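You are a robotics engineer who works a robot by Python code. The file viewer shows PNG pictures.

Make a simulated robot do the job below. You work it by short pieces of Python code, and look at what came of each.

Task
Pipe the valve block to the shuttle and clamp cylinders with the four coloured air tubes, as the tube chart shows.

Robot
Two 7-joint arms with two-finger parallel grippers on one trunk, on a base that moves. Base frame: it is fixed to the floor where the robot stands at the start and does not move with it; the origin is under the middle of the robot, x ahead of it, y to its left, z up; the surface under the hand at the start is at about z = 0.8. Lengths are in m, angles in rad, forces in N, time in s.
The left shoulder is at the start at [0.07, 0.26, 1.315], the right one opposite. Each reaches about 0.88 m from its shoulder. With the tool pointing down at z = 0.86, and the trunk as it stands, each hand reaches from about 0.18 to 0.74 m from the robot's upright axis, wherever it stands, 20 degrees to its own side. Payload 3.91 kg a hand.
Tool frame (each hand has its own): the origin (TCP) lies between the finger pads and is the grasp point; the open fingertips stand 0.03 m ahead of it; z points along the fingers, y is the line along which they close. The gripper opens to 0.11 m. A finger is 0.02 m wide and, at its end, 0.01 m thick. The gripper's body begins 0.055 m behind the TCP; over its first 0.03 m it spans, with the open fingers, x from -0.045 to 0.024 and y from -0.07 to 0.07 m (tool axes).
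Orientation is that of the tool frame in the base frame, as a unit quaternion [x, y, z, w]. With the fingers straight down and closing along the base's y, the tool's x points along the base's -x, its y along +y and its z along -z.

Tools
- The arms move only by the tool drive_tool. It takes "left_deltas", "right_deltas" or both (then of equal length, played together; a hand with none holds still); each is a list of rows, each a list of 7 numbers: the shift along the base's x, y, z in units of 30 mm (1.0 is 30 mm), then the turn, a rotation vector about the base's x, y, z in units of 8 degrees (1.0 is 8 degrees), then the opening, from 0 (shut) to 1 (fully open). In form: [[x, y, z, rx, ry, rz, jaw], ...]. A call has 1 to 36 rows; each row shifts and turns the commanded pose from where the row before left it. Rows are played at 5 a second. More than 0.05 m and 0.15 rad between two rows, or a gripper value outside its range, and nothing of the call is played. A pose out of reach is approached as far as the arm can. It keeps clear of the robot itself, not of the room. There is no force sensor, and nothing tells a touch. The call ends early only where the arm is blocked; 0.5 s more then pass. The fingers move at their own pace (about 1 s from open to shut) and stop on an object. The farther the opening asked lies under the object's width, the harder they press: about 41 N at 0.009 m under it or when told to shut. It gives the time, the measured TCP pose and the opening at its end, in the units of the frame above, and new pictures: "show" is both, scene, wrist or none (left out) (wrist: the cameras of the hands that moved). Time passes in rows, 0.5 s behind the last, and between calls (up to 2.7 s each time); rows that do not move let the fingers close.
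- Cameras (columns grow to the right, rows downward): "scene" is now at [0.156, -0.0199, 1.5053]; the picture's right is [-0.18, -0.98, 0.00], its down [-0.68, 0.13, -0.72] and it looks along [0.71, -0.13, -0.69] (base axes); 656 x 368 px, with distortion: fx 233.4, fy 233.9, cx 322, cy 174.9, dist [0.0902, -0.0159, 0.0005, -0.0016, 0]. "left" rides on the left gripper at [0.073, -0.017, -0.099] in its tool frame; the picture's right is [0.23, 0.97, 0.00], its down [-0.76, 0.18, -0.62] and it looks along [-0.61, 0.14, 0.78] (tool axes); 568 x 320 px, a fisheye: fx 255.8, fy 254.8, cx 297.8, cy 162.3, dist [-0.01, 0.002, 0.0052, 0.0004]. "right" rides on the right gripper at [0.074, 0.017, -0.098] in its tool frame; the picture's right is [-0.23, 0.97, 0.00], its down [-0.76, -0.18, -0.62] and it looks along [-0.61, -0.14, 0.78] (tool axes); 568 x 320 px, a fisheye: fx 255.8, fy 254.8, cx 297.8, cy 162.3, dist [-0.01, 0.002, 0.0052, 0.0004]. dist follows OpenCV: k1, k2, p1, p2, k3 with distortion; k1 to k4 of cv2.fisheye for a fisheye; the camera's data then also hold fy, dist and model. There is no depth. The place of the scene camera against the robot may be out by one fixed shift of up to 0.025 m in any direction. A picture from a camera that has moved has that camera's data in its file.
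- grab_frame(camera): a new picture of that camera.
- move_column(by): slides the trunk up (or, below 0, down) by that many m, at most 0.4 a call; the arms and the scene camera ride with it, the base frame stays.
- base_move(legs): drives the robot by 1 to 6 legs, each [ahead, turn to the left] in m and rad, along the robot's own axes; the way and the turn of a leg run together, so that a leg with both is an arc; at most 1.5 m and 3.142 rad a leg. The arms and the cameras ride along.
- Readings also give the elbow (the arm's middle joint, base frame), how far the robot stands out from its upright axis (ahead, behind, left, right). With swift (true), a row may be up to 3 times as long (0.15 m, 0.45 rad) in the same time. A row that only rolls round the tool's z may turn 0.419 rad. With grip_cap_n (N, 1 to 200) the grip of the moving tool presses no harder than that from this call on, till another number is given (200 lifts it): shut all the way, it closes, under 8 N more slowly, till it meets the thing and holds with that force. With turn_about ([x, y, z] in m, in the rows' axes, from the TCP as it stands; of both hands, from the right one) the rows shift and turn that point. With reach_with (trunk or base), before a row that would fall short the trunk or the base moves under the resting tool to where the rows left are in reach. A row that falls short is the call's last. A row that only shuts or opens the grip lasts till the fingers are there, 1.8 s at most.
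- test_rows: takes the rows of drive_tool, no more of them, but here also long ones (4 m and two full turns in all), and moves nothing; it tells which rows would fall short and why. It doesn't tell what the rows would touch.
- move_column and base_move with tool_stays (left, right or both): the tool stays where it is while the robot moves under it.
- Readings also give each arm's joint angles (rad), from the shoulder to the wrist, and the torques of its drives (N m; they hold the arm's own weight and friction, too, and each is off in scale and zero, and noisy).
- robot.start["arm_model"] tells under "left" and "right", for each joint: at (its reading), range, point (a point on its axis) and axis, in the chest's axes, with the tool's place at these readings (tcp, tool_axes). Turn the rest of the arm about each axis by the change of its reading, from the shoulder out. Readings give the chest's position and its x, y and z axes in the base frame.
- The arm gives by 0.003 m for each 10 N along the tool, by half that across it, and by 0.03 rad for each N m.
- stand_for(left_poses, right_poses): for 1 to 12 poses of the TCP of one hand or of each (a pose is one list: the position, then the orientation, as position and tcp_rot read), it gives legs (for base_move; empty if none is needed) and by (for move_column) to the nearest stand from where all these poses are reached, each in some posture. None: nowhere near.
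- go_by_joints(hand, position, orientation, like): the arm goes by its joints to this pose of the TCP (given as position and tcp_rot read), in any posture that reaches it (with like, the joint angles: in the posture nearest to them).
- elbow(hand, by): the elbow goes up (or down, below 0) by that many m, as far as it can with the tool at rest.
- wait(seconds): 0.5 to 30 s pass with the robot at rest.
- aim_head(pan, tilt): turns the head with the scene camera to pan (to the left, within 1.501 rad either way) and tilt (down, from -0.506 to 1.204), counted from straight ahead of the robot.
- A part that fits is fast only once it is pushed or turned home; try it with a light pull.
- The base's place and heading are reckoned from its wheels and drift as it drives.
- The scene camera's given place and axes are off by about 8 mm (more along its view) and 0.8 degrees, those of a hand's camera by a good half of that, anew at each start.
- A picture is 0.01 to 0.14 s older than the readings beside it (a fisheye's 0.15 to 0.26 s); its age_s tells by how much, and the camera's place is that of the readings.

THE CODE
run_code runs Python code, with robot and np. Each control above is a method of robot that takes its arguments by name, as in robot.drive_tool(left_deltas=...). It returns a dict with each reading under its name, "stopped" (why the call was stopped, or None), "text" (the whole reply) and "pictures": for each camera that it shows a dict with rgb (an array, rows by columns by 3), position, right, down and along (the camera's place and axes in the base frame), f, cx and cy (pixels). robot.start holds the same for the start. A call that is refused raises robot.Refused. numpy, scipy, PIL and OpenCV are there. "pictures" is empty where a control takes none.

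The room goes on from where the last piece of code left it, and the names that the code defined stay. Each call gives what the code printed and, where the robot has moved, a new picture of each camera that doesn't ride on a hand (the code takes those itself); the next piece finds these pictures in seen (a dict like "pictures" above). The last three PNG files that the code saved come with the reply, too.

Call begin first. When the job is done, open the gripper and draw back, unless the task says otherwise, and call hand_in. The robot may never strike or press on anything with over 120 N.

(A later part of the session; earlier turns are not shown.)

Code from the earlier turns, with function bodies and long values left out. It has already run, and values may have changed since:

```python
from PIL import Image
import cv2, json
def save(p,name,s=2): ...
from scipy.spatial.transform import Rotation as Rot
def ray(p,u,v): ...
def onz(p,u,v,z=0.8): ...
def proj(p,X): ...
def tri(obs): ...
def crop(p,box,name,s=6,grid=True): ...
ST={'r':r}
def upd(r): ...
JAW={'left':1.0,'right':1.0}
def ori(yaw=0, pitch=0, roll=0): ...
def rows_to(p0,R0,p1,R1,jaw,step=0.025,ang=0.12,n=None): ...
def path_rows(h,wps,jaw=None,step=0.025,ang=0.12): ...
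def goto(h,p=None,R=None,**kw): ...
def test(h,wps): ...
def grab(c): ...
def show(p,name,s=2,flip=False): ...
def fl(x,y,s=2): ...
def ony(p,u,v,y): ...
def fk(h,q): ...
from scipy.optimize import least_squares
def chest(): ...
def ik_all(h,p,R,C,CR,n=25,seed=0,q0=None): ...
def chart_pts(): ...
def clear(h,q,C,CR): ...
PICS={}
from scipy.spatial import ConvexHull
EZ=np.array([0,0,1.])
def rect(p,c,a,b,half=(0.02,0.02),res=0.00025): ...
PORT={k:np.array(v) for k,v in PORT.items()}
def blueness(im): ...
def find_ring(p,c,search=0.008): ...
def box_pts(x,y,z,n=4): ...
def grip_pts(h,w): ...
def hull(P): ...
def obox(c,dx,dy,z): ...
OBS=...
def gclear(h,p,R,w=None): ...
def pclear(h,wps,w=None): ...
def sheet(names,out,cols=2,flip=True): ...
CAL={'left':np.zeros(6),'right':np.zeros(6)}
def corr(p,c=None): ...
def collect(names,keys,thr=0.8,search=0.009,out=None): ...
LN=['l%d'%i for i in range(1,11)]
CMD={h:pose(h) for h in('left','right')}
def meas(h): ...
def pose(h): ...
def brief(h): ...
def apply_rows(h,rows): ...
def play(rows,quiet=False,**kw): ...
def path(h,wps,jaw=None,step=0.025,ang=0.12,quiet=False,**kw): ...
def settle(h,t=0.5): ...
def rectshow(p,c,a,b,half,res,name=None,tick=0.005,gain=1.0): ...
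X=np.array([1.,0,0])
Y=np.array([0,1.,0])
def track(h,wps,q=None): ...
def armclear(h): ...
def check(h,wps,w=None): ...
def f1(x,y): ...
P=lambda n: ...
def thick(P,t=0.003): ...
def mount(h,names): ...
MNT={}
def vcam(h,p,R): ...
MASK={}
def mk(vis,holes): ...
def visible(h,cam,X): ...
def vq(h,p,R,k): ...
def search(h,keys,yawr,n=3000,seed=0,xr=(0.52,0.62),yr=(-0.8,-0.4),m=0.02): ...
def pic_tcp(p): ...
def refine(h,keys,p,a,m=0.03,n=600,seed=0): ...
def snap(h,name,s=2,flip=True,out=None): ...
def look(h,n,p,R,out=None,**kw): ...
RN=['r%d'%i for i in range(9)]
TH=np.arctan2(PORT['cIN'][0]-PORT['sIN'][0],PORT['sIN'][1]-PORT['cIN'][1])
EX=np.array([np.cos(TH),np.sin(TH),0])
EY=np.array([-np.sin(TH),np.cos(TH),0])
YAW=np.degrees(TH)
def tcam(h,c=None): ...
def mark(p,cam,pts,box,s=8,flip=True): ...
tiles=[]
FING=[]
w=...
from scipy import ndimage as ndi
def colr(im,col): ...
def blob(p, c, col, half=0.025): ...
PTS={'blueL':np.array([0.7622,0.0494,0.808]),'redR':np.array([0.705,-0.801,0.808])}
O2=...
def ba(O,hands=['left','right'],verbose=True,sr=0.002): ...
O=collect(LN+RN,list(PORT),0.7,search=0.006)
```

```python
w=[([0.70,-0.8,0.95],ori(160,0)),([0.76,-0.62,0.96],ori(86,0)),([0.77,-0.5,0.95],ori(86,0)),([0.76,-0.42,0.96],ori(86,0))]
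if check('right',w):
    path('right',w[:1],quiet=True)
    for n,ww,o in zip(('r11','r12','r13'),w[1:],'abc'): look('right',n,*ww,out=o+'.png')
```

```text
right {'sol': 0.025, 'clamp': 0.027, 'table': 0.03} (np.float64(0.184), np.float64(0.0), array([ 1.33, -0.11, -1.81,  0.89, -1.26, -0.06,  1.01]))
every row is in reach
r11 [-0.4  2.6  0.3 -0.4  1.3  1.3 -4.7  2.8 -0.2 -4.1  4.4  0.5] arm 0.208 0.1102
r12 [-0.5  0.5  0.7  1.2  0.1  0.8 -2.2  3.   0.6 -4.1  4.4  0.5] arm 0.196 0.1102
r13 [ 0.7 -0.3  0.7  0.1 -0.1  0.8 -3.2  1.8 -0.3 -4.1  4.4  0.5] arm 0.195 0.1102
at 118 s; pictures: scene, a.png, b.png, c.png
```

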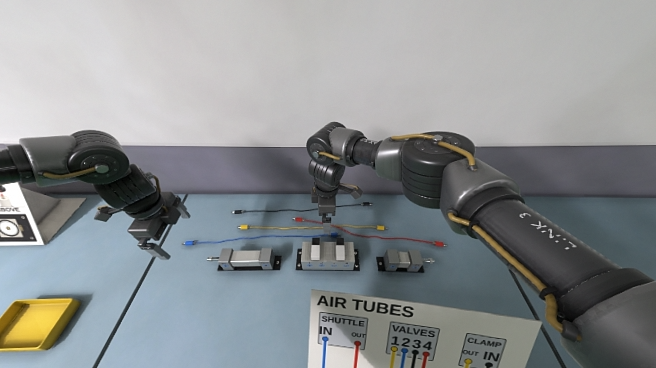

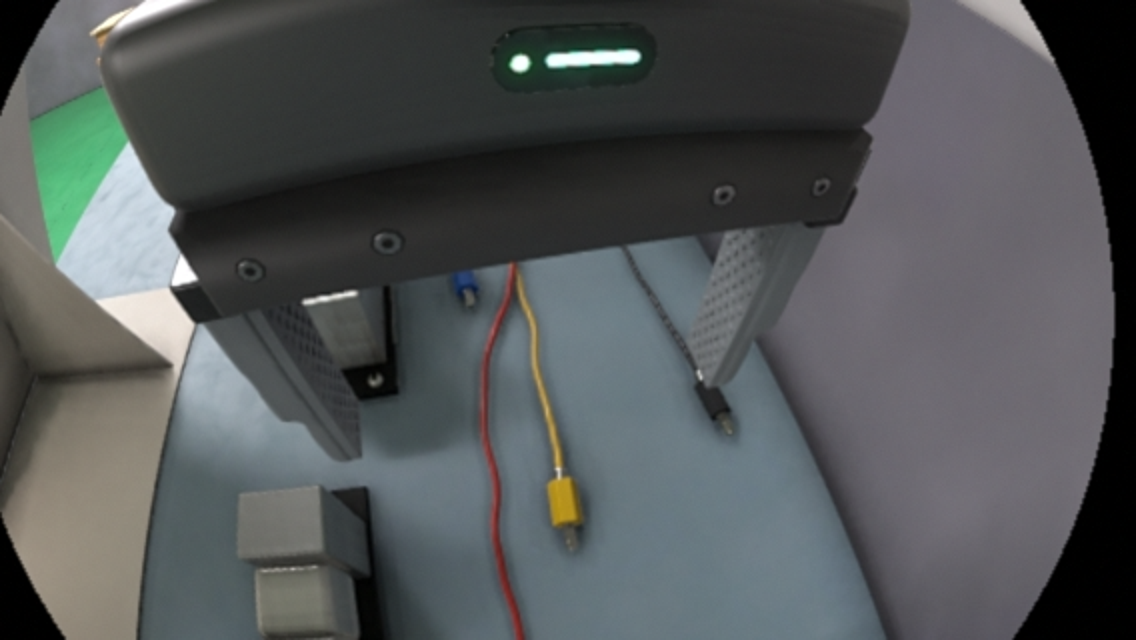

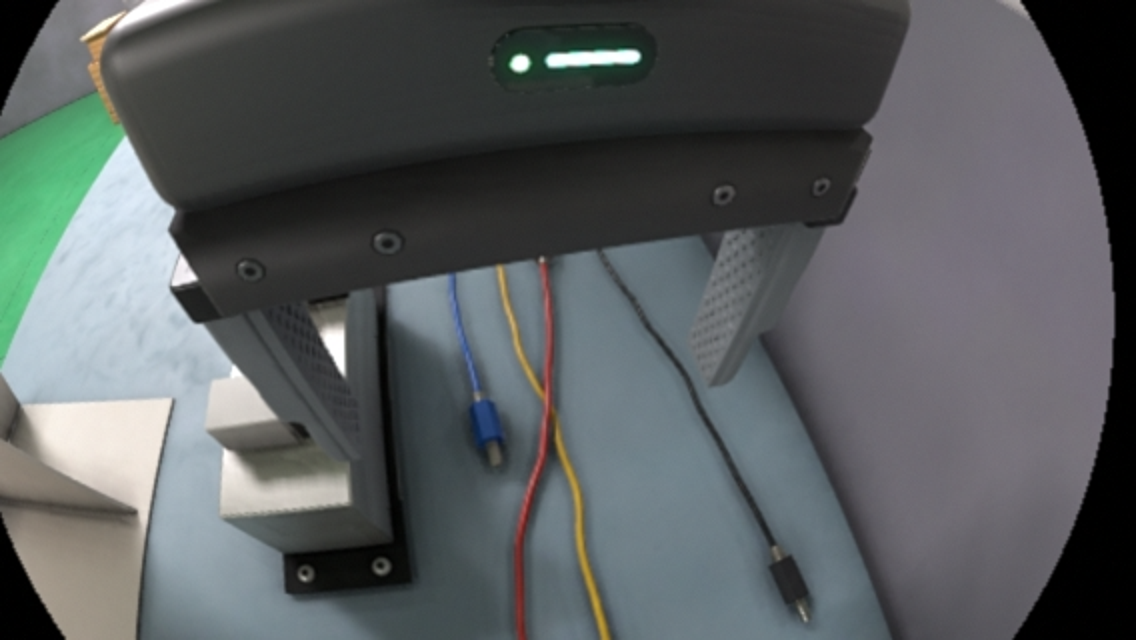

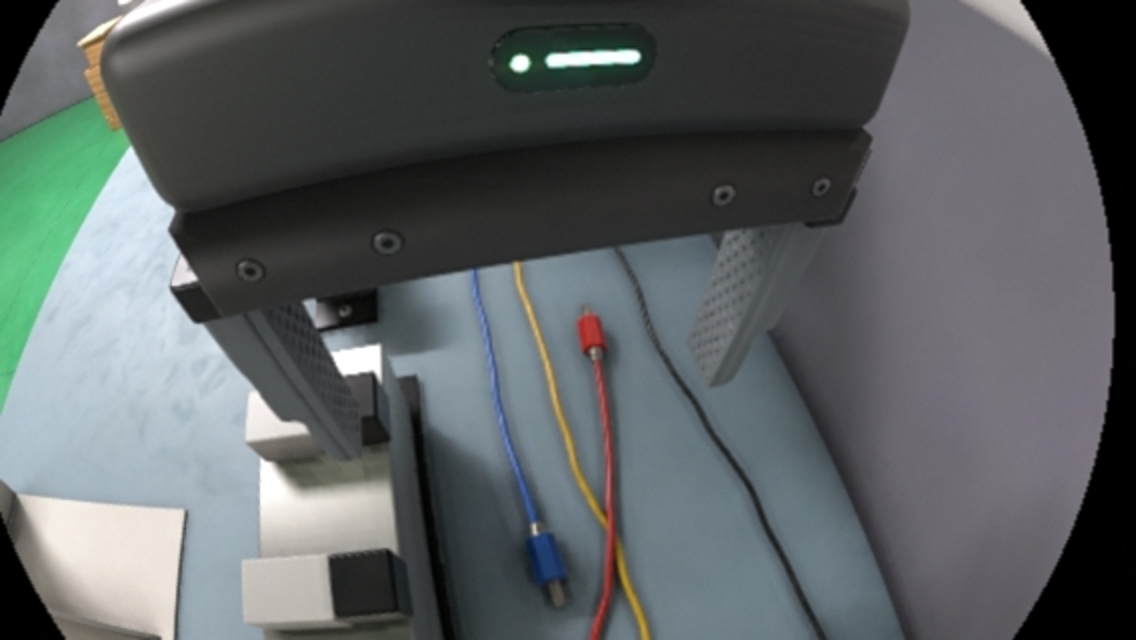

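```python
def hexpts(c,ax,roll=0,L=0.025,r=0.008):
    ax=ax/np.linalg.norm(ax); s=np.cross([0,0,1.],ax); s/=np.linalg.norm(s); u=np.cross(ax,s)
    return np.array([c+e*L/2*ax+r*(np.cos(a+roll)*s+np.sin(a+roll)*u) for e in(-1,1) for a in np.arange(6)*np.pi/3])
def sil(P2,G):
    hh=ConvexHull(P2).equations; return -(G@hh[:,:2].T+hh[:,2]).max(1)
def fit_plug(p,c,head,col,z=0.8073):
    c=np.array([c[0],c[1],z]); uv=proj(p,c)[0]; rad=int(0.024/np.linalg.norm(c-p['position'])*255)+2
    G=np.array([[u,v] for u in range(int(uv[0])-rad,int(uv[0])+rad) for v in range(int(uv[1])-rad,int(uv[1])+rad) if 0<=u<568 and 0<=v<320]); v=colr(p['rgb'][G[:,1],G[:,0]],col)
    bg=np.median(v); hi=np.percentile(v,95); v=np.clip((v-bg)/(hi-bg)*1.25-0.1,0,1)
    def f(x):
        ax=np.array([np.cos(x[2]),np.sin(x[2]),0]); return 1/(1+np.exp(-sil(proj(p,hexpts(np.array([x[0],x[1],z]),ax)),G)/0.6))-v
    s=least_squares(f,[c[0],c[1],np.radians(head)],x_scale=[.001,.001,.05],diff_step=1e-4)
    return np.array([s.x[0],s.x[1],z]),np.degrees(s.x[2])
def plugtile(p,c,head,res=0.00015):
    ax=np.array([np.cos(np.radians(head)),np.sin(np.radians(head)),0]); im=rectshow(p,c,ax,-np.cross(EZ,ax),(0.036,0.015),res,gain=1.3)
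    cv2.line(im,(0,im.shape[0]//2),(im.shape[1],im.shape[0]//2),(0,255,0),1); return im
P=lambda n:corr(PICS[n])
PL={}; tiles=[]
for k,n,xy,hd,col in[('redL','r13',(591,332),88,'red'),('blueR','r13',(546,557),-90,'blue'),('blueR','r12',(486,422),-90,'blue'),('yelR','r11',(565,503),-95,'yellow'),('blackR','r12',(790,578),-80,'black'),('blackR','r11',(713,400),-80,'black')]:
    c,hd=fit_plug(P(n),onz(P(n),*fl(*xy),0.8073),hd,col); PL[k]=(c,hd); print(k,c,hd); tiles.append(plugtile(P(n),c,hd))
for k,n,hd,col in[('redR','r9',-103,'red'),('blueL','l11',90,'blue')]:
    c,hd=fit_plug(P(n),PTS[k],hd,col); PL[k]=(c,hd); print(k,c,hd); tiles.append(plugtile(P(n),c,hd))
Image.fromarray(np.vstack([np.hstack(tiles[i:i+2]) for i in range(0,8,2)])).save('a.png')
def T(X): d=np.array(X)-PORT['v1']; return np.round(np.array([d@EX,d@EY,d[2]])*1000,1)
def f1(x,y): return (567-x,319-y)
a=tri([(P('r13'),*fl(242,562)),(P('r12'),*fl(209,380)),(P('r7'),*f1(165,168))]); print('sol2 top front-left',T(a[0]),a[1])
a=tri([(P('r13'),*fl(246,625)),(P('r12'),*fl(206,430)),(P('r7'),*f1(190,178))]); print('sol2 top front-right',T(a[0]),a[1])
a=tri([(P('r12'),*fl(219,517)),(P('r7'),*f1(220,206)),(P('r8'),*f1(838-568,166))]); print('valve top FR',T(a[0]),a[1])
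a=tri([(P('r12'),*fl(350,506)),(P('r7'),*f1(253,165))]); print('valve top BR',T(a[0]),a[1])
print('coil back', T(onz(P('r13'),*fl(388,549),0.893)))
```

```text
redL [ 0.8268 -0.3194  0.8073] 80.07053204501894
blueR [ 0.7568 -0.4465  0.8073] -90.43654536109815
blueR [ 0.7568 -0.447   0.8073] -92.71154569033678
yelR [ 0.7752 -0.619   0.8073] -98.8859024999544
blackR [ 0.8788 -0.5862  0.8073] -87.20788867294061
blackR [ 0.8802 -0.5908  0.8073] -88.27171089583784
redR [ 0.7037 -0.8009  0.8073] -103.25902860045339
blueL [0.762  0.0504 0.8073] 89.26065411347793
sol2 top front-left [  3.3 -81.8  48.8] [0.0007, 0.0019, 0.0025]
sol2 top front-right [   3.6 -106.1   47.3] [0.0005, 0.0017, 0.0021]
valve top FR [   1.3 -136.3   29.7] [0.0008, 0.0021, 0.0012]
valve top BR [  62.4 -136.7   27.1] [0.0002, 0.0002]
coil back [ 64.2 -81.6  51.6]
at 118 s; pictures: a.png
```

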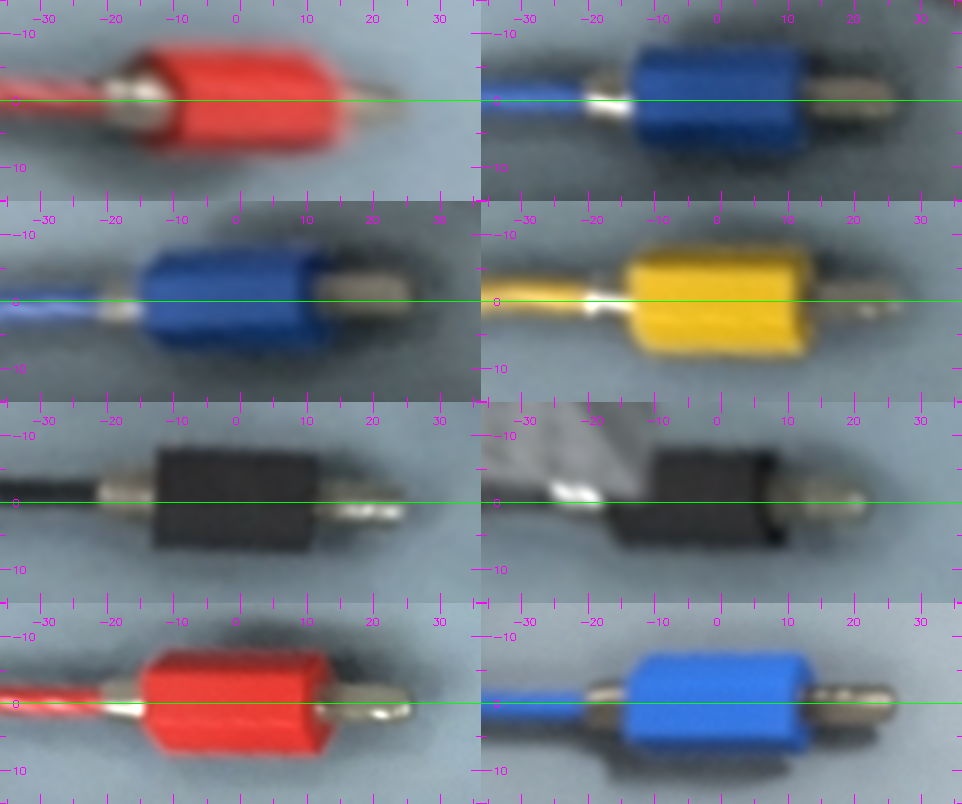

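```python
print('wall',onz(P('r12'),*fl(880,600)),onz(P('r12'),*fl(790,395)),onz(P('r13'),*fl(895,610)),onz(P('l11'),*fl(25,505)))
OBS.update({'shuttle':obox(PORT['sIN'],(0,.045),(-.142,.06),(.7,.866)),'valve':obox(PORT['v1'],(0,.063),(-.137,.024),(.7,.871)),'sol':obox(PORT['v1'],(0,.066),(-.108,-.005),(.7,.894)),'clamp':obox(PORT['cOUT'],(0,.05),(-.125,.018),(.7,.87))})
path('right',[([0.72,-0.78,1.0],ori(77))])
def column(by):
    r=upd(robot.move_column(by=by))
    for h in CMD: CMD[h]=(CMD[h][0]+[0,0,by],CMD[h][1]); brief(h)
    print(r['chest position'])
column(-0.05)
def gpose(k,dz=0.0,back=0.002):
    c,hd=PL[k]; ax=np.array([np.cos(np.radians(hd)),np.sin(np.radians(hd)),0])
    return np.r_[(c-back*ax)[:2],0.832+dz],ori(hd-180)
print(check('left',[([0.8,-0.28,0.95],ori(-100)),gpose('redL',0.035),gpose('redL')],0.04))
print(check('right',[gpose('redR',0.035),gpose('redR')],0.04))
```

```text
wall [ 0.9306 -0.6246  0.8   ] [ 0.9409 -0.484   0.8   ] [ 0.9348 -0.5582  0.8   ] [0.9778 0.129  0.8   ]
right t 121.5 cmd [ 0.72 -0.78  1.  ] err mm [-0.1 -0.7 -0.3] rot mrad [ 3. -0. -1.] w 0.1102 stop None
left t 122.8 cmd [ 0.7  -0.    0.95] err mm [-0.6  1.4  2.4] rot mrad [-1. -1.  4.] w 0.11 stop None
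right t 122.8 cmd [ 0.72 -0.78  0.95] err mm [0.4 0.1 1. ] rot mrad [ 1. -2. -1.] w 0.1102 stop None
[0.1977, -0.3624, 1.3515]
left {'valve': 0.046, 'sol': 0.04, 'table': 0.002, 'wall': 0.016} (np.float64(0.134), np.float64(0.0), array([ 1.19, -0.26, -2.52,  0.29, -0.85,  0.61,  0.88]))
every row is in reach
True
right {'clamp': 0.017, 'table': 0.002} (np.float64(0.129), np.float64(0.0), array([ 1.21,  0.67, -1.88,  1.15, -0.97, -0.05,  0.66]))
every row is in reach
True
at 123 s; pictures: scene
```

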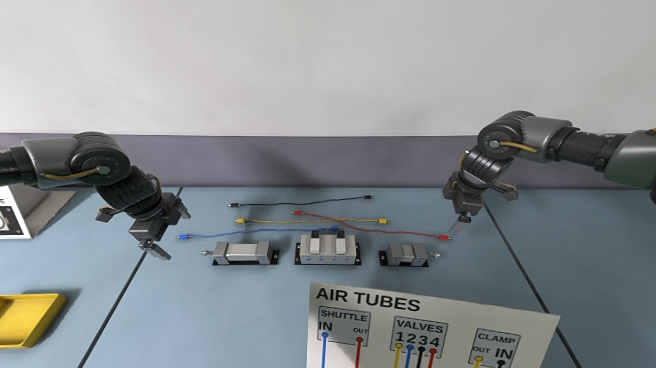

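```python
OBS['wall']=np.array([np.r_[-EX,EX@np.array([0.933,-0.558,0])]])
column(-0.02)
path('left',[([0.8,-0.28,0.95],ori(-100)),gpose('redL',0.03)],jaw=0.33); 
path('right',[gpose('redR',0.03)],jaw=0.33); settle('left',1)
def remeasure(h,k,col,n):
    p=corr(snap(h,n)); c,hd=fit_plug(p,*PL[k],col); print(k,'shift',np.round((c-PL[k][0])*1000,1),'head',round(PL[k][1],1),round(hd,1),'dbg',np.round(PICS[n]['dbg'],1)); return c,hd,plugtile(p,c,hd)
a=remeasure('left','redL','red','l13'); b=remeasure('right','redR','red','r14')
sheet(['l13','r14'],'a.png'); Image.fromarray(np.hstack([a[2],b[2]])).save('b.png'); print(ST['r']['left_joint angles'],ST['r']['chest position'])
```

```text
left t 123.8 cmd [ 0.7  -0.    0.93] err mm [0.8 0.5 1.9] rot mrad [-1. -1.  4.] w 0.11 stop None
right t 123.8 cmd [ 0.72 -0.78  0.93] err mm [-0.4 -0.8  0.4] rot mrad [ 1. -2. -1.] w 0.1102 stop None
[0.1969, -0.3634, 1.3293]
left t 127.9 cmd [ 0.8264 -0.3214  0.862 ] err mm [-1.1  1.6  2.9] rot mrad [2. 1. 8.] w 0.0367 stop None
right t 129.1 cmd [ 0.7042 -0.799   0.862 ] err mm [ 0.8 -1.  -0.4] rot mrad [ 2.  1. -4.] w 0.0365 stop None
redL shift [-0.4 -1.5  0. ] head 80.1 79.1 dbg [-1.1  0.4  4.1 -1.   1.6  3.   0.5 -0.2  7.7  1.5  1.3  9.1]
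redR shift [-0.1  0.3  0. ] head -103.3 -102.6 dbg [-0.6 -0.1 -1.1  0.9 -1.2 -0.3  0.9  1.5 -7.4  1.6  1.2 -4. ]
[1.326, -0.105, -2.037, 0.583, -1.117, 0.215, 0.709] [0.1964, -0.362, 1.3265]
at 130 s; pictures: scene, a.png, b.png
```

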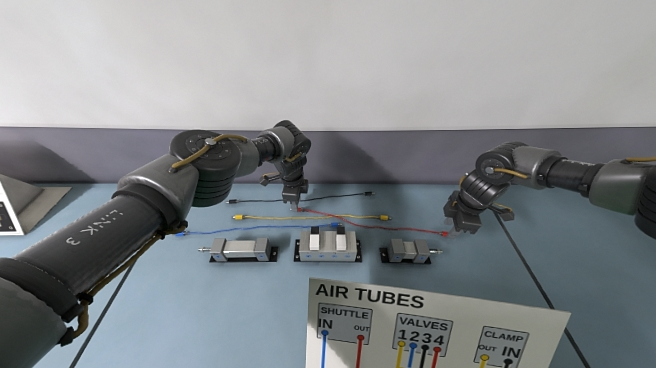

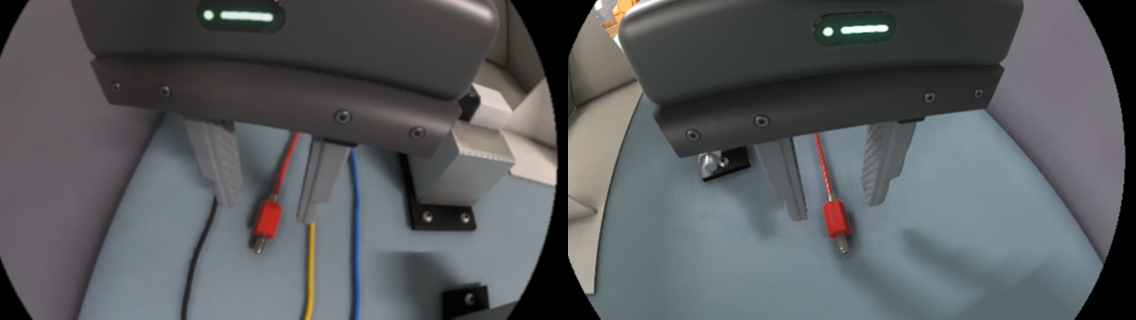

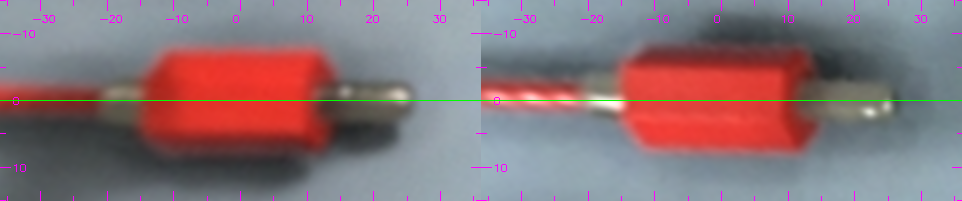

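```python
def shift(h,d): CMD[h]=(CMD[h][0]+np.array(d),CMD[h][1])
shift('left',[-0.0004,0.0006,0.0025]); shift('right',[0.0002,-0.0004,0])
PL['redL']=a[:2]; PL['redR']=b[:2]
def both(L,Rr,jl=None,jr=None,step=0.02,ang=0.1,quiet=False,**kw):
    rows={'left':[],'right':[]}; cur=dict(CMD); J={'left':JAW['left'] if jl is None else jl,'right':JAW['right'] if jr is None else jr}
    for wl,wr in zip(L,Rr):
        t={}; n=1
        for h,w in(('left',wl),('right',wr)):
            t[h]=(cur[h][0] if w[0] is None else np.array(w[0],float),cur[h][1] if w[1] is None else w[1]); n=max(n,len(rows_to(*cur[h],*t[h],0,step,ang)))
        for h in t: rows[h]+=rows_to(*cur[h],*t[h],J[h],n=n); cur[h]=t[h]
    return play(rows,quiet,**kw)
def jaw(h,j,**kw): return play({h:[[0,0,0,0,0,0,j]]},**kw)
both([gpose('redL')],[gpose('redR')],step=0.008); settle('left')
snap('left','l14'); snap('right','r15'); print(PICS['l14']['dbg'],PICS['r15']['dbg'])
jaw('left',0); jaw('right',0); settle('left')
snap('left','l15'); snap('right','r16'); sheet(['l14','r15','l15','r16'],'a.png'); brief('left'); brief('right')
```

```text
left t 131.4 cmd [ 0.8259 -0.3229  0.832 ] err mm [-1.8  1.8  0.5] rot mrad [0. 3. 6.] w 0.0367 stop None
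right t 131.4 cmd [ 0.704  -0.7987  0.832 ] err mm [-0.2  0.8 -0.2] rot mrad [3. 3. 1.] w 0.0365 stop None
[ 0.5743 -0.6081  1.742  -1.7417  1.7829  0.5     1.8732  6.2912  7.3892
 -1.0049  4.3585  6.1395] [-0.0261  0.9687 -0.4869 -0.0141  0.9713 -0.2     1.2268  2.1758 -1.8568
  3.1202  2.502   0.8552]
left t 132.7 cmd [ 0.8259 -0.3229  0.832 ] err mm [-0.6 -0.3 -0.7] rot mrad [ 3. -0.  6.] w 0.0144 stop None
right t 133.5 cmd [ 0.704  -0.7987  0.832 ] err mm [ 1.   0.2 -0.7] rot mrad [3. 3. 1.] w 0.0142 stop None
left t 134.0 cmd [ 0.8259 -0.3229  0.832 ] err mm [-0.5 -0.1 -0.7] rot mrad [ 3. -0.  6.] w 0.0144 stop None
right t 134.0 cmd [ 0.704  -0.7987  0.832 ] err mm [ 1.   0.3 -0.7] rot mrad [3. 3. 1.] w 0.0142 stop None
at 134 s; pictures: scene, a.png
```

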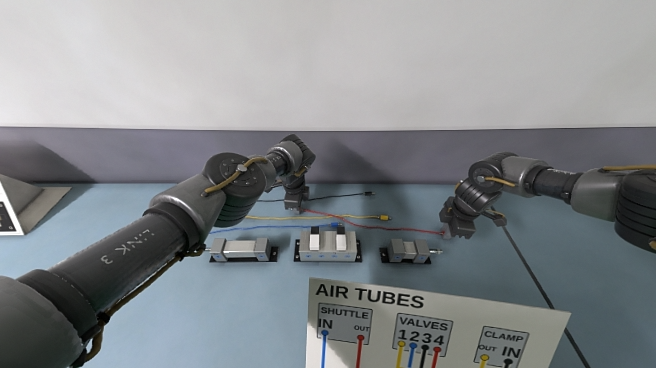

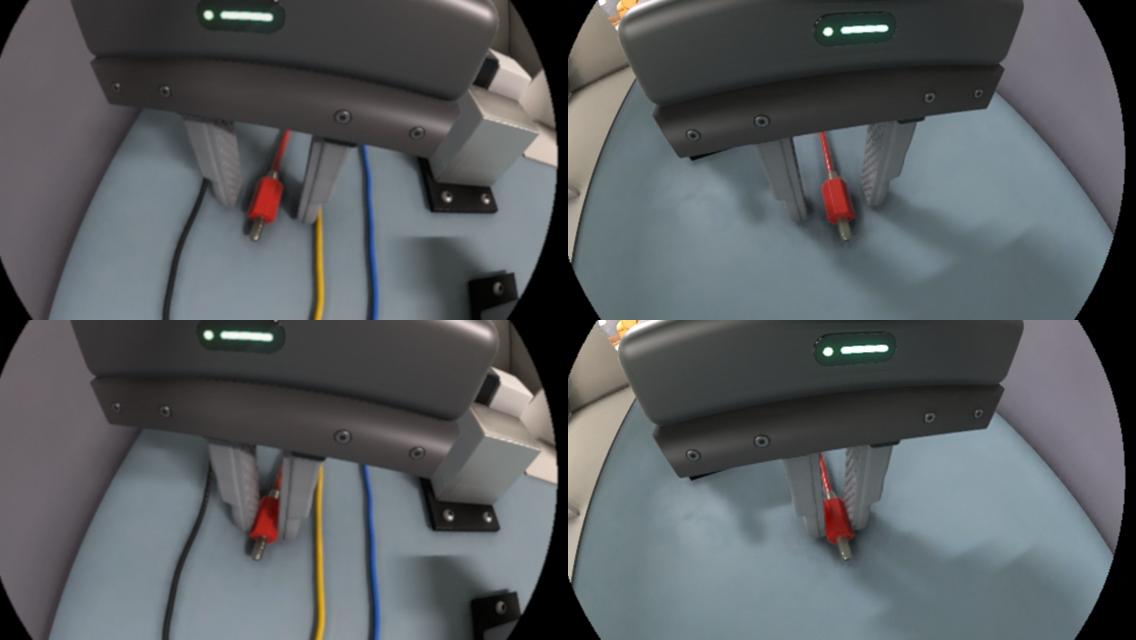

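```python
L=[([0.822,-0.33,0.86],None),([0.78,-0.30,0.98],ori(-100))]; Rr=[([0.706,-0.792,0.86],None),([0.70,-0.74,0.98],ori(80))]
print(check('left',L),check('right',Rr))
both(L,Rr,step=0.012); settle('left')
snap('left','l16'); snap('right','r17')
def intool(p,h):
    q=dict(p); t=tcam(h); 
    for k in('position','right','down','along'): q[k]=t[k]
    return q
Xt=np.array([1.,0,0]);Yt=np.array([0,1.,0]);Zt=np.array([0,0,1.])
def handtile(n,z=0.0247):
    p=PICS[n]; im=rectshow(intool(p,p['cam']),[0.015,0,z],Xt,Yt,(0.028,0.014),0.0001,gain=1.3); cv2.line(im,(0,140),(560,140),(0,255,0),1); return im
Image.fromarray(np.vstack([np.hstack([handtile(n) for n in r]) for r in(('l14','r15'),('l15','r16'),('l16','r17'))])).save('b.png')
sheet(['l16','r17'],'a.png')
```

```text
left {'valve': 0.041, 'sol': 0.034, 'table': 0.002, 'wall': 0.049} (np.float64(0.147), np.float64(0.0), array([ 1.51,  0.18, -1.78,  1.28, -1.34,  0.01,  1.01]))
every row is in reach
right {'clamp': 0.017, 'table': 0.002} (np.float64(0.119), np.float64(0.0), array([ 1.51,  0.74, -1.77,  1.62, -1.33, -0.06,  0.97]))
every row is in reach
True True
left t 137.3 cmd [ 0.78 -0.3   0.98] err mm [ 1.6 -0.7 -1.3] rot mrad [3. 3. 0.] w 0.0144 stop None
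right t 137.3 cmd [ 0.7  -0.74  0.98] err mm [ 0.2 -1.1 -1. ] rot mrad [-2. -1.  0.] w 0.0142 stop None
at 138 s; pictures: scene, b.png, a.png
```

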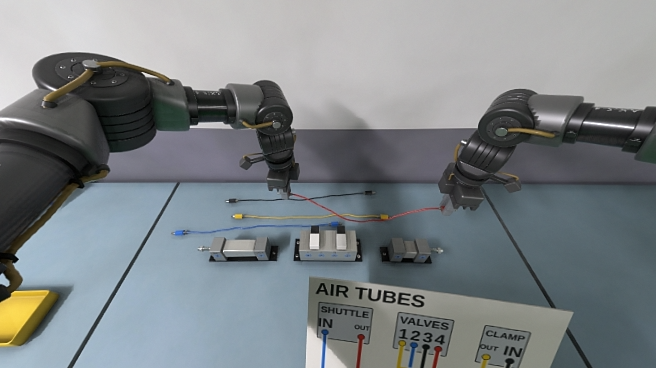

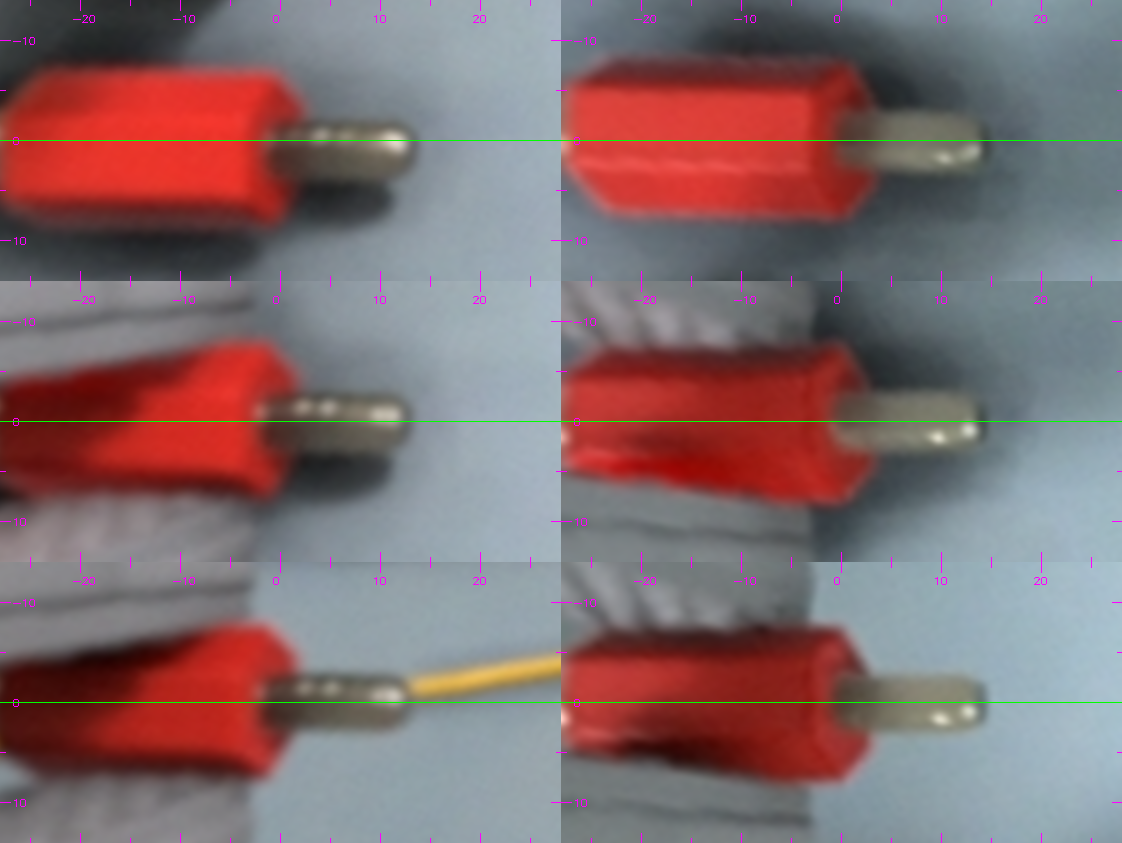

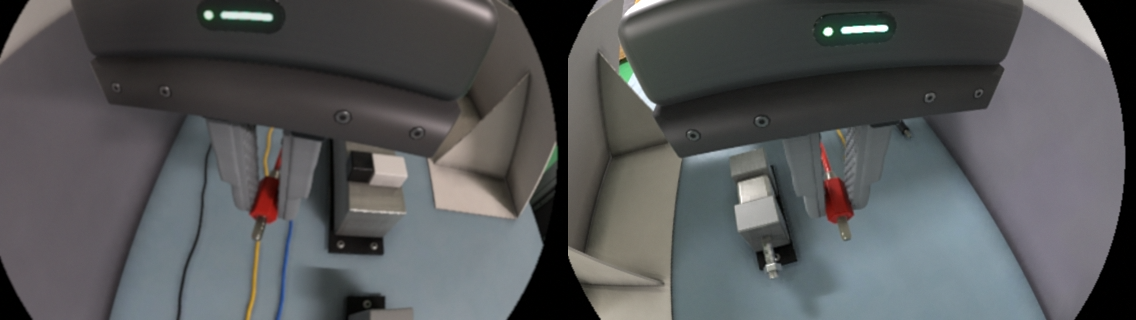

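```python
L=[([0.74,-0.25,1.01],ori(-100)),([0.66,-0.18,1.01],ori(-105)),([0.575,-0.14,1.01],ori(-110))]
Rr=[([0.69,-0.69,1.01],ori(85)),([0.64,-0.62,1.01],ori(95)),([0.595,-0.56,1.01],ori(110))]
if check('left',L)&check('right',Rr):
    both(L,Rr,step=0.015); print(armclear('left'),armclear('right'))
    snap('left','l17'); snap('right','r18'); sheet(['l17','r18'],'a.png')
```

```text
left {} (np.float64(0.185), np.float64(0.0), array([ 1.68,  0.68, -1.96,  2.41, -1.29, -0.18,  1.42]))
every row is in reach
right {'chart': 0.034} (np.float64(0.077), np.float64(0.0), array([ 1.63,  0.43, -1.85,  2.16, -1.33, -0.09,  1.28]))
every row is in reach
left t 142.4 cmd [ 0.575 -0.14   1.01 ] err mm [ 0.5  0.8 -0.2] rot mrad [0. 0. 8.] w 0.0144 stop None
right t 142.4 cmd [ 0.595 -0.56   1.01 ] err mm [ 1.9 -0.   0. ] rot mrad [-2. -3. -9.] w 0.0142 stop None
0.186 0.078
at 143 s; pictures: scene, a.png
```

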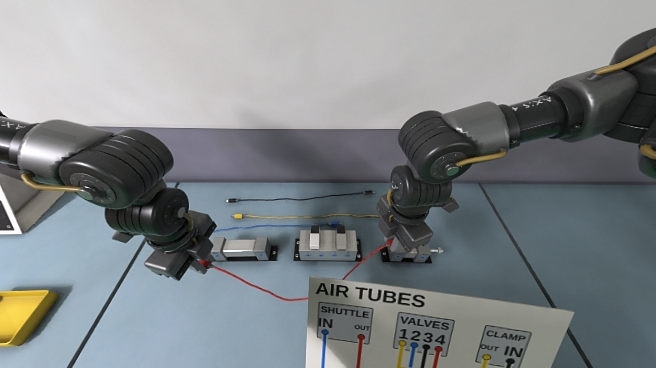

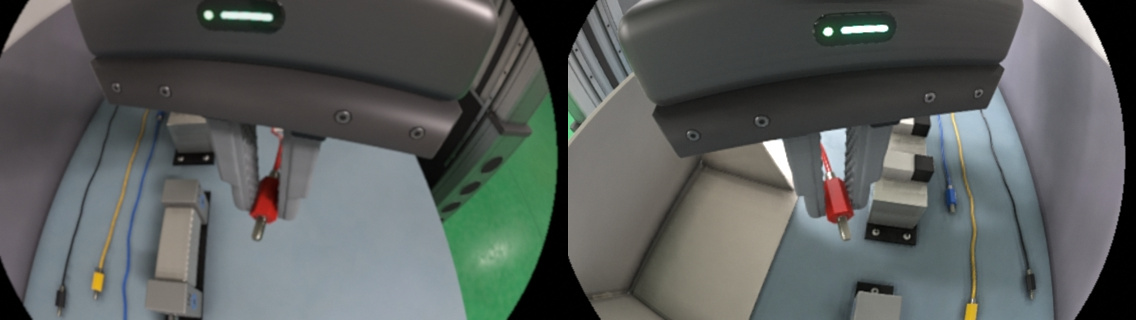

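```python
MASKO=dict(MASK)
MASKC={'left':mk([(10,200),(215,212),(340,228),(780,302),(870,315),(950,200),(1105,200),(1115,350),(1030,639),(70,639),(0,500)],[[(410,235),(650,265),(605,437),(545,442),(527,484),(498,477),(503,432),(463,427),(430,365)]]),
'right':mk([(10,320),(225,320),(300,308),(725,235),(860,228),(900,120),(1090,120),(1110,350),(1030,639),(70,639)],[[(430,280),(665,245),(640,350),(602,415),(572,425),(570,480),(545,482),(530,440),(472,435)]])}
TIP={'left':np.array([0.028,0,0.0247]),'right':np.array([0.0297,0,0.0247])}
def ipose(h,k,gap,dy=0,dz=0):
    R=ori(180+YAW); return PORT[k]-gap*EX+dy*EY+dz*EZ-R.apply(TIP[h]),R
def grip_hulls(h,p,R,w):
    s=-1 if h=='left' else 1
    B=[((-.01,.01),(-w/2-.012,w/2+.012),(-.055,.03)),((-.05,.045),(-.07,.07),(-.13,-.055)),((.055,.105),(s*.017-.025,s*.017+.025),(-.135,-.085)),((-.055,.055),(-.055,.055),(-.3,-.13))]
    return [hull(R.apply(box_pts(*b,n=2))+p) for b in B]
def obs_search(h,k,other,yawr,yr,closed=True,m=0.02,n=4000,seed=0,it=800,xr=(0.5,0.63)):
    global MASK
    MASK=MASKC if closed else MASKO; w=0.0145 if closed else 0.11
    H=grip_hulls('left' if h=='right' else 'right',*other,0.0145); rng=np.random.default_rng(seed); tip=PORT[k]-0.006*EX
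    def sc(p,a):
        R=ori(*a); cam=vcam(h,p,R); d=tip-cam['position']; L=np.linalg.norm(d)
        if min(visible(h,cam,tip),visible(h,cam,PORT[k]))<0.012/L*255+3: return -9
        if d@EX/L<0.12: return -9
        seg=cam['position']+np.linspace(0.6,1,40)[:,None]*d
        if min((seg@e[:,:3].T+e[:,3]).max(1).min() for e in H)<0.003: return -9
        Pg=R.apply(grip_pts(h,w))+p; c2=min((Pg@e[:,:3].T+e[:,3]).max(1).min() for e in H)
        return np.hypot(d[0],d[1])/L/L-200*max(0,m-min(gclear(h,p,R,w).values()))-200*max(0,0.04-c2)
    best=(-99,None,None)
    for i in range(n):
        a=np.array([rng.uniform(*yawr),rng.uniform(0,40),rng.uniform(-15,15)]); p=np.array([rng.uniform(*xr),rng.uniform(*yr),rng.uniform(0.84,0.93)]); s=sc(p,a)
        if s>best[0]: best=(s,p,a)
    for i in range(it):
        p=best[1]+rng.normal(0,.004,3); a=np.clip(best[2]+rng.normal(0,2,3),[yawr[0],0,-15],[yawr[1],40,15]); s=sc(p,a)
        if s>best[0]: best=(s,p,a)
    print(round(best[0],2),np.round(best[1],3),np.round(best[2]),'cam',vcam(h,best[1],ori(*best[2]))['position']); return best[1],ori(*best[2])
pre=ipose('right','v4',0.014); print(pre[0],gclear('right',*pre,0.0145))
ob=obs_search('left','v4',ipose('right','v4',0.003),(-120,-50),(-0.4,-0.25))
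print(gclear('left',*ob,0.0145))
```

```text
[ 0.5888 -0.4686  0.8662] {'chart': 0.039, 'shuttle': 0.16, 'valve': 0.034, 'sol': 0.027, 'clamp': 0.055, 'table': 0.036, 'wall': 0.245, 'gusL': 0.043, 'gusR': 0.173}
3.86 [ 0.573 -0.344  0.852] [-119.   40.   15.] cam [ 0.5913 -0.2206  0.8796]
{'chart': 0.079, 'shuttle': 0.023, 'valve': 0.022, 'sol': 0.027, 'clamp': 0.216, 'table': 0.02, 'wall': 0.29, 'gusL': 0.085, 'gusR': 0.336}
at 143 s; pictures: none, as the robot has not moved
```

```python
ob=obs_search('left','v4',ipose('right','v4',0.003),(-92,-60),(-0.36,-0.25),n=2000,m=0.025)
print(gclear('left',*ob,0.0145))
L=[([0.565,-0.17,1.01],ori(-110)),([0.56,-0.2,0.93],ori(-100,10)),([0.56,-0.22,0.89],ori(-95,20))]
Rr=[(np.r_[pre[0][:2],1.01],pre[1]),(pre[0]+[0,0,0.06],pre[1]),(pre[0]+[0,0,0.0],pre[1])]
ok=check('left',L+[ob],0.0145)&check('right',Rr,0.0145)
if ok:
    both(L[:2],Rr[:2],step=0.015); print(armclear('left'),armclear('right'))
    snap('left','l18'); snap('right','r19'); sheet(['l18','r19'],'a.png')
```

```text
3.41 [ 0.604 -0.295  0.871] [-60.  40.  15.] cam [ 0.5076 -0.2161  0.8985]
{'chart': 0.054, 'shuttle': 0.037, 'valve': 0.025, 'sol': 0.036, 'clamp': 0.243, 'table': 0.039, 'wall': 0.309, 'gusL': 0.104, 'gusR': 0.359}
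left {'shuttle': 0.031, 'valve': 0.025, 'sol': 0.036, 'table': 0.039} (np.float64(0.085), np.float64(0.0), array([ 0.78,  0.66, -1.8 ,  2.13,  0.17, -1.08,  0.83]))
every row is in reach
right {'chart': 0.031, 'valve': 0.034, 'sol': 0.027, 'table': 0.036, 'gusL': 0.043} (np.float64(0.046), np.float64(0.0), array([ 1.42,  0.1 , -2.11,  1.81, -1.06, -0.27,  0.1 ]))
every row is in reach
left t 147.3 cmd [ 0.56 -0.2   0.93] err mm [2.7 0.2 0.1] rot mrad [-2.  2.  2.] w 0.0144 stop None
right t 147.3 cmd [ 0.5888 -0.4686  0.9262] err mm [ 3.1  0.3 -2.4] rot mrad [ 2. -2. -6.] w 0.0142 stop None
0.145 0.057
at 147 s; pictures: scene, a.png
```

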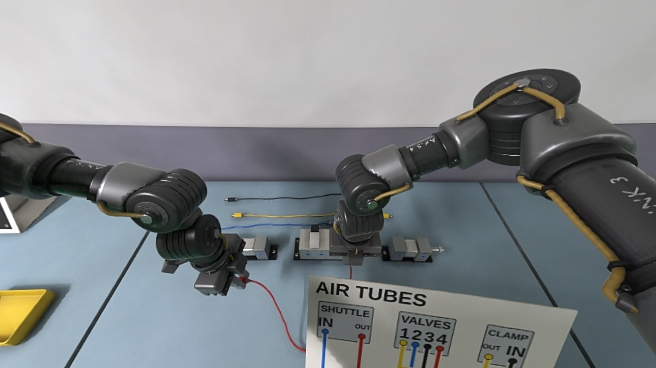

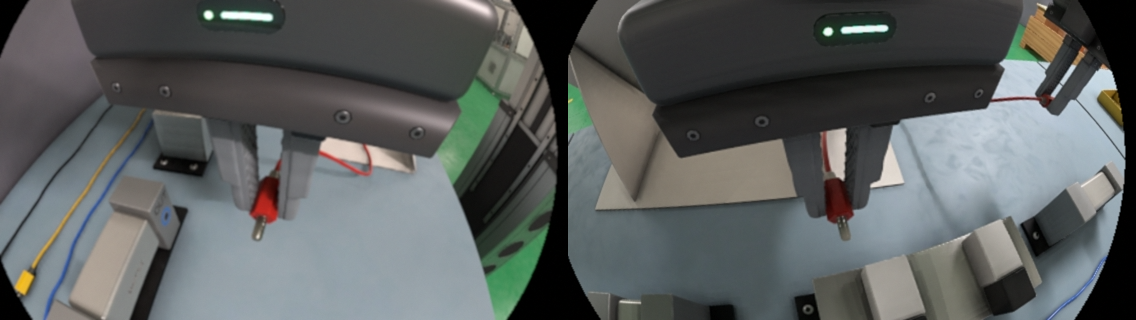

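```python
both([L[2],ob],[Rr[2],(None,None)],step=0.012); settle('left'); print(armclear('left'),armclear('right'))
snap('left','l19',out='a.png'); snap('right','r20',out='b.png'); print(PICS['l19']['dbg'],PICS['r20']['dbg'])
```

```text
left t 151.1 cmd [ 0.6039 -0.2951  0.8712] err mm [-0.1  0.3 -2.1] rot mrad [-5. -0.  2.] w 0.0144 stop None
right t 151.1 cmd [ 0.5888 -0.4686  0.8662] err mm [ 1.5 -0.7 -1.2] rot mrad [-0. -2. -6.] w 0.0142 stop None
0.087 0.047
[ 1.3804  0.6244 -0.5562  0.3499  0.0397 -1.868  -5.3606  0.5449  2.4556
 -3.9807  1.2378  2.0533] [ 1.2037 -0.1125 -0.7136  1.3502 -0.8476 -1.1714 -0.704  -3.1283 -5.9622
  1.9273 -2.0711 -6.1292]
at 152 s; pictures: scene, a.png, b.png
```

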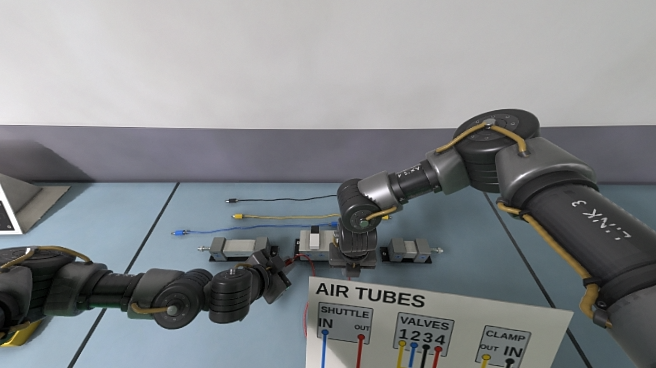

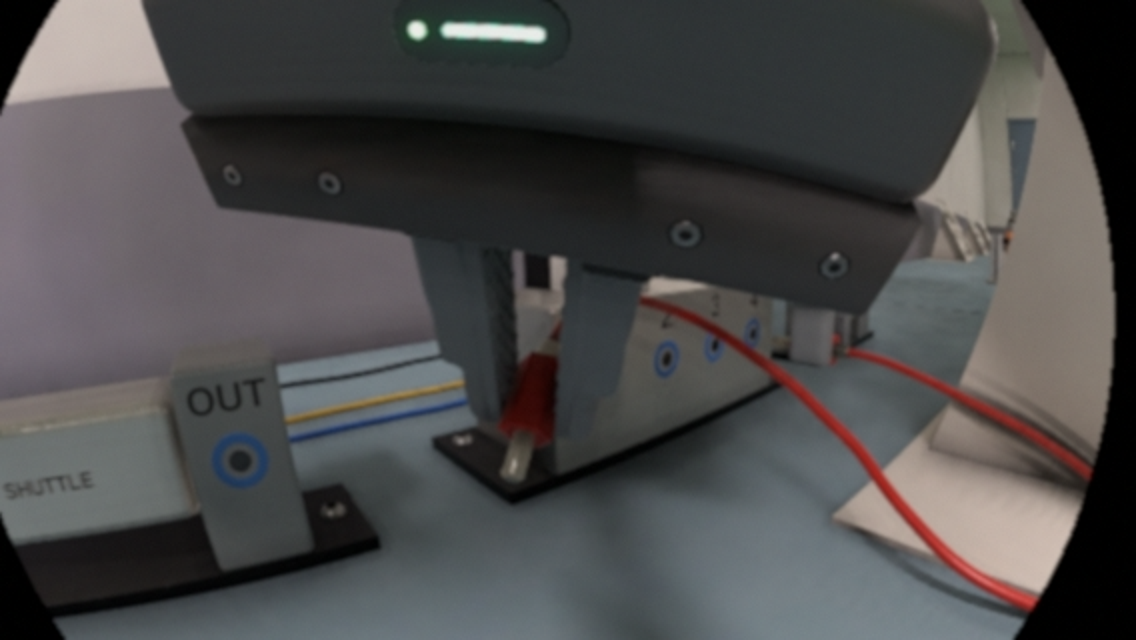

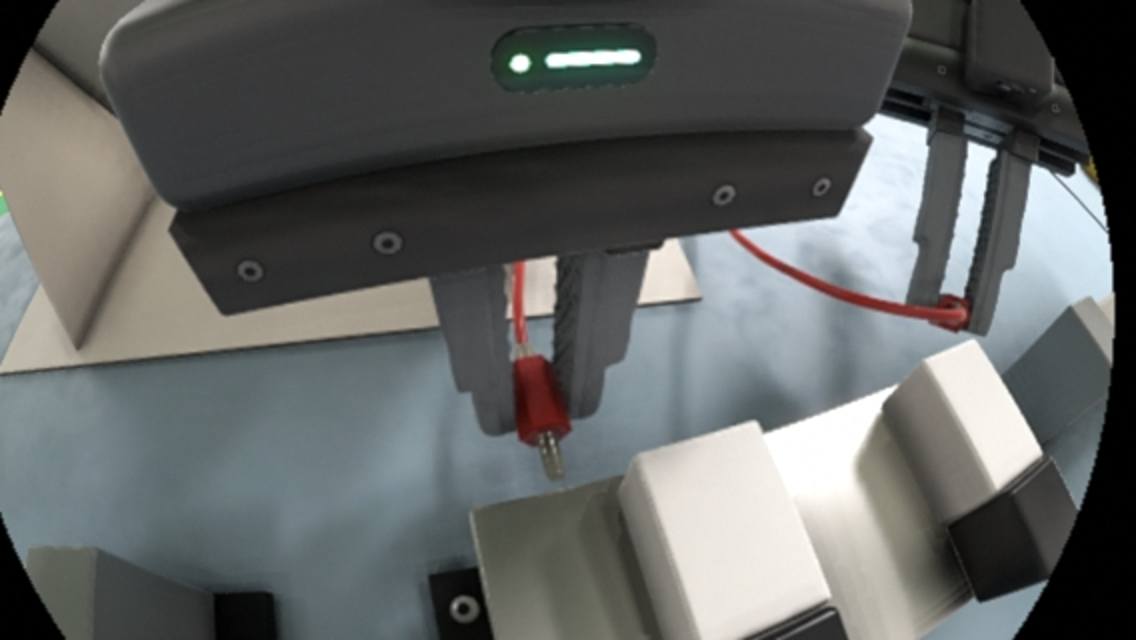

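```python
def W(x,y,z): return PORT['v1']+(x*EX+y*EY+z*EZ)/1000
def overlay(n,lines,center,half=(30,20),s=12,gain=1.3,cam=None):
    p=PICS[n]; cam=cam or corr(p); c=proj(cam,center)[0].astype(int); x0=max(0,c[0]-half[0]); y0=max(0,c[1]-half[1])
    im=cv2.resize(p['rgb'][y0:c[1]+half[1],x0:c[0]+half[0]],None,fx=s,fy=s,interpolation=cv2.INTER_CUBIC); im=np.clip(im*gain,0,255).astype(np.uint8)
    for L,col in lines:
        uv=(proj(cam,L)-[x0,y0]+.5)*s
        for q in uv: cv2.circle(im,(int(q[0]),int(q[1])),1,col,-1)
    return im[::-1,::-1]
def seg(a,b,n=15): return np.linspace(a,b,n)
def circ(c,r,n=24): return np.array([c+r*(np.cos(a)*EY+np.sin(a)*EZ) for a in np.linspace(0,2*np.pi,n,endpoint=False)])
def stem_lines(h,T=None):
    t,R=T or CMD[h]; tip=t+R.apply(TIP[h]); ax=R.apply([1,0,0])
    return [(seg(tip,tip-0.014*ax,8),(0,255,0))]
Tr=PICS['r20']['T']
im1=overlay('l19',stem_lines('right',Tr)+[(circ(PORT[k],0.008),(255,255,0)) for k in('v2','v3','v4')]+[(seg(PORT['v4'],PORT['v4']-0.04*EX,11),(255,0,255))],PORT['v4']-0.005*EX,(45,22),12,1.5)
Image.fromarray(im1).save('a.png')
vl=[(seg(W(0,-136.5,28.5),W(0,23,28.5),60),(255,0,255)),(seg(W(0,-136.5,28.5),W(62,-136.5,28.5),25),(255,0,255))]
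for y0 in(-106.5,-31): vl+=[(seg(W(3,y0,48.5),W(3,y0+24.5,48.5)),(0,255,0)),(seg(W(3,y0,48.5),W(43,y0,48.5)),(0,255,0)),(seg(W(3,y0+24.5,48.5),W(43,y0+24.5,48.5)),(0,255,0))]
Image.fromarray(overlay('r20',vl+stem_lines('right',Tr)+[(seg(PORT['v4'],PORT['v4']-0.04*EX,11),(255,0,255))],W(0,-65,30),(160,80),4,1.0)).save('b.png')
```

```text
at 152 s; pictures: a.png, b.png
```

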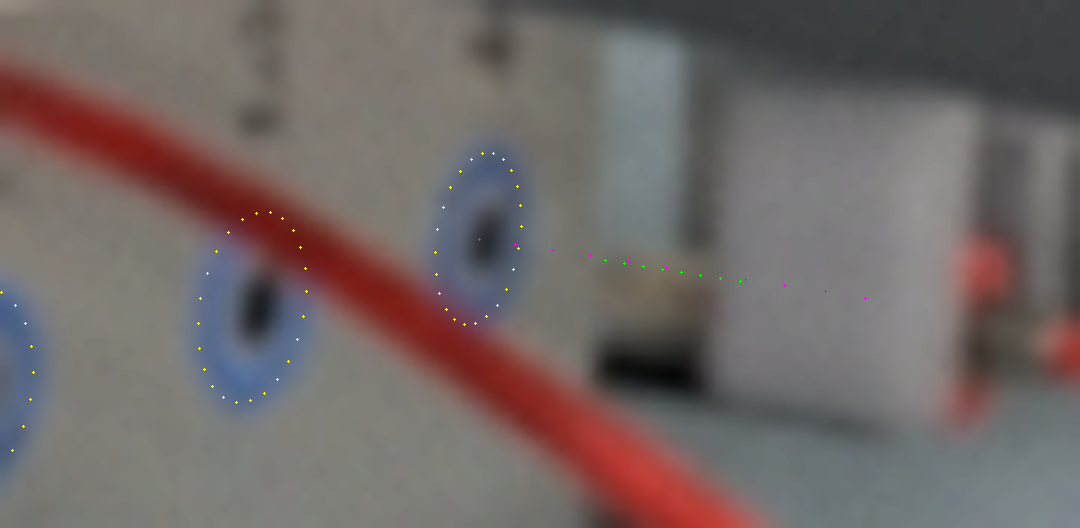

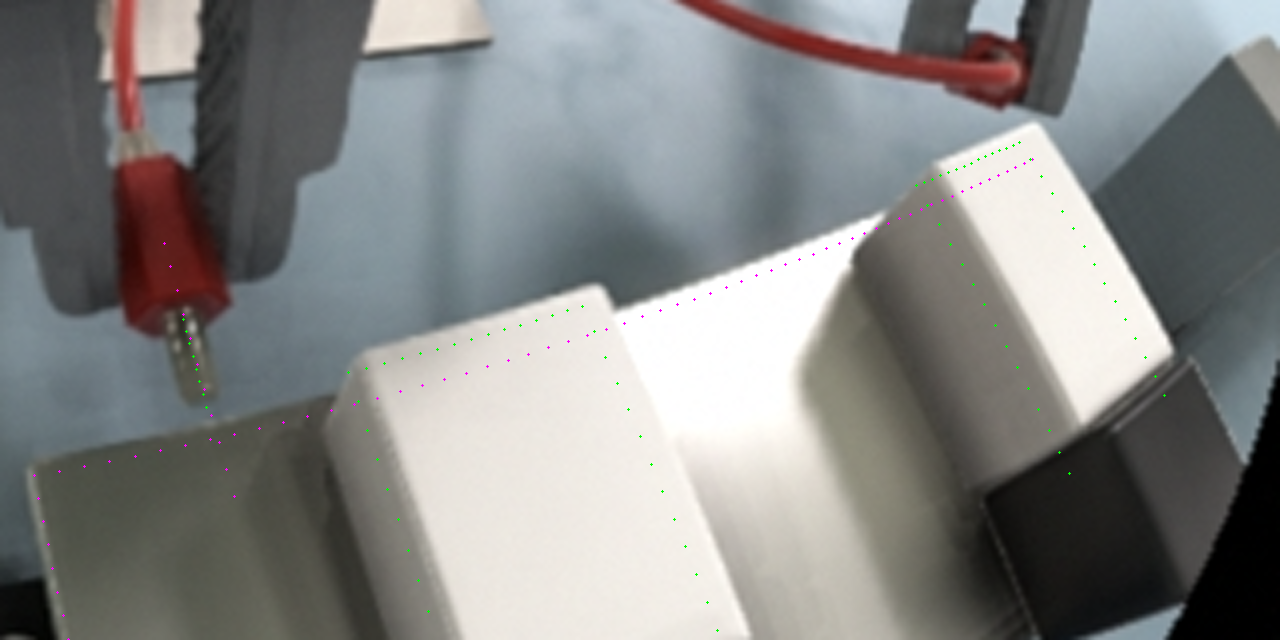

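```python
def finger_lines(h,T,w=0.0143):
    t,R=T; out=[]
    for y in(w/2,w/2+0.01,-w/2,-w/2-0.01):
        out.append((t+R.apply(seg([-.0095,y,.03],[.0095,y,.03],8)),(0,255,255)))
    return out
def sidetile(n,k,res=0.0001,gain=1.5,x0=-0.02):
    cam=corr(PICS[n]); uv,s,_=find_ring(cam,PORT[k],0.005)
    d=np.zeros(3)
    if uv is not None:
        o,r=ray(cam,*uv); Xp=o+r*((PORT[k]-o)@EX)/(r@EX); d=Xp-PORT[k]; d=d-(d@r)*r; print('ring offset',np.round(d*1000,1),round(s,2))
    im=rectshow(cam,PORT[k]+d+x0*EX,EX,-EZ,(0.05,0.016),res,gain=gain); m=im.shape[0]//2
    for dy,c in((0,(0,255,0)),(int(.003/res),(255,255,0)),(-int(.003/res),(255,255,0))):
        im[m+dy,::6]=c
    return im
Image.fromarray(sidetile('l19','v4')).save('a.png')
Image.fromarray(overlay('l19',finger_lines('right',Tr)+stem_lines('right',Tr),PORT['v4']-0.025*EX,(45,22),12,1.5)).save('b.png')
Image.fromarray(np.hstack([handtile('r17'),handtile('r20')])).save('c.png')
```

```text
ring offset [-0.3 -0.2  0.3] 0.49
at 152 s; pictures: a.png, b.png, c.png
```

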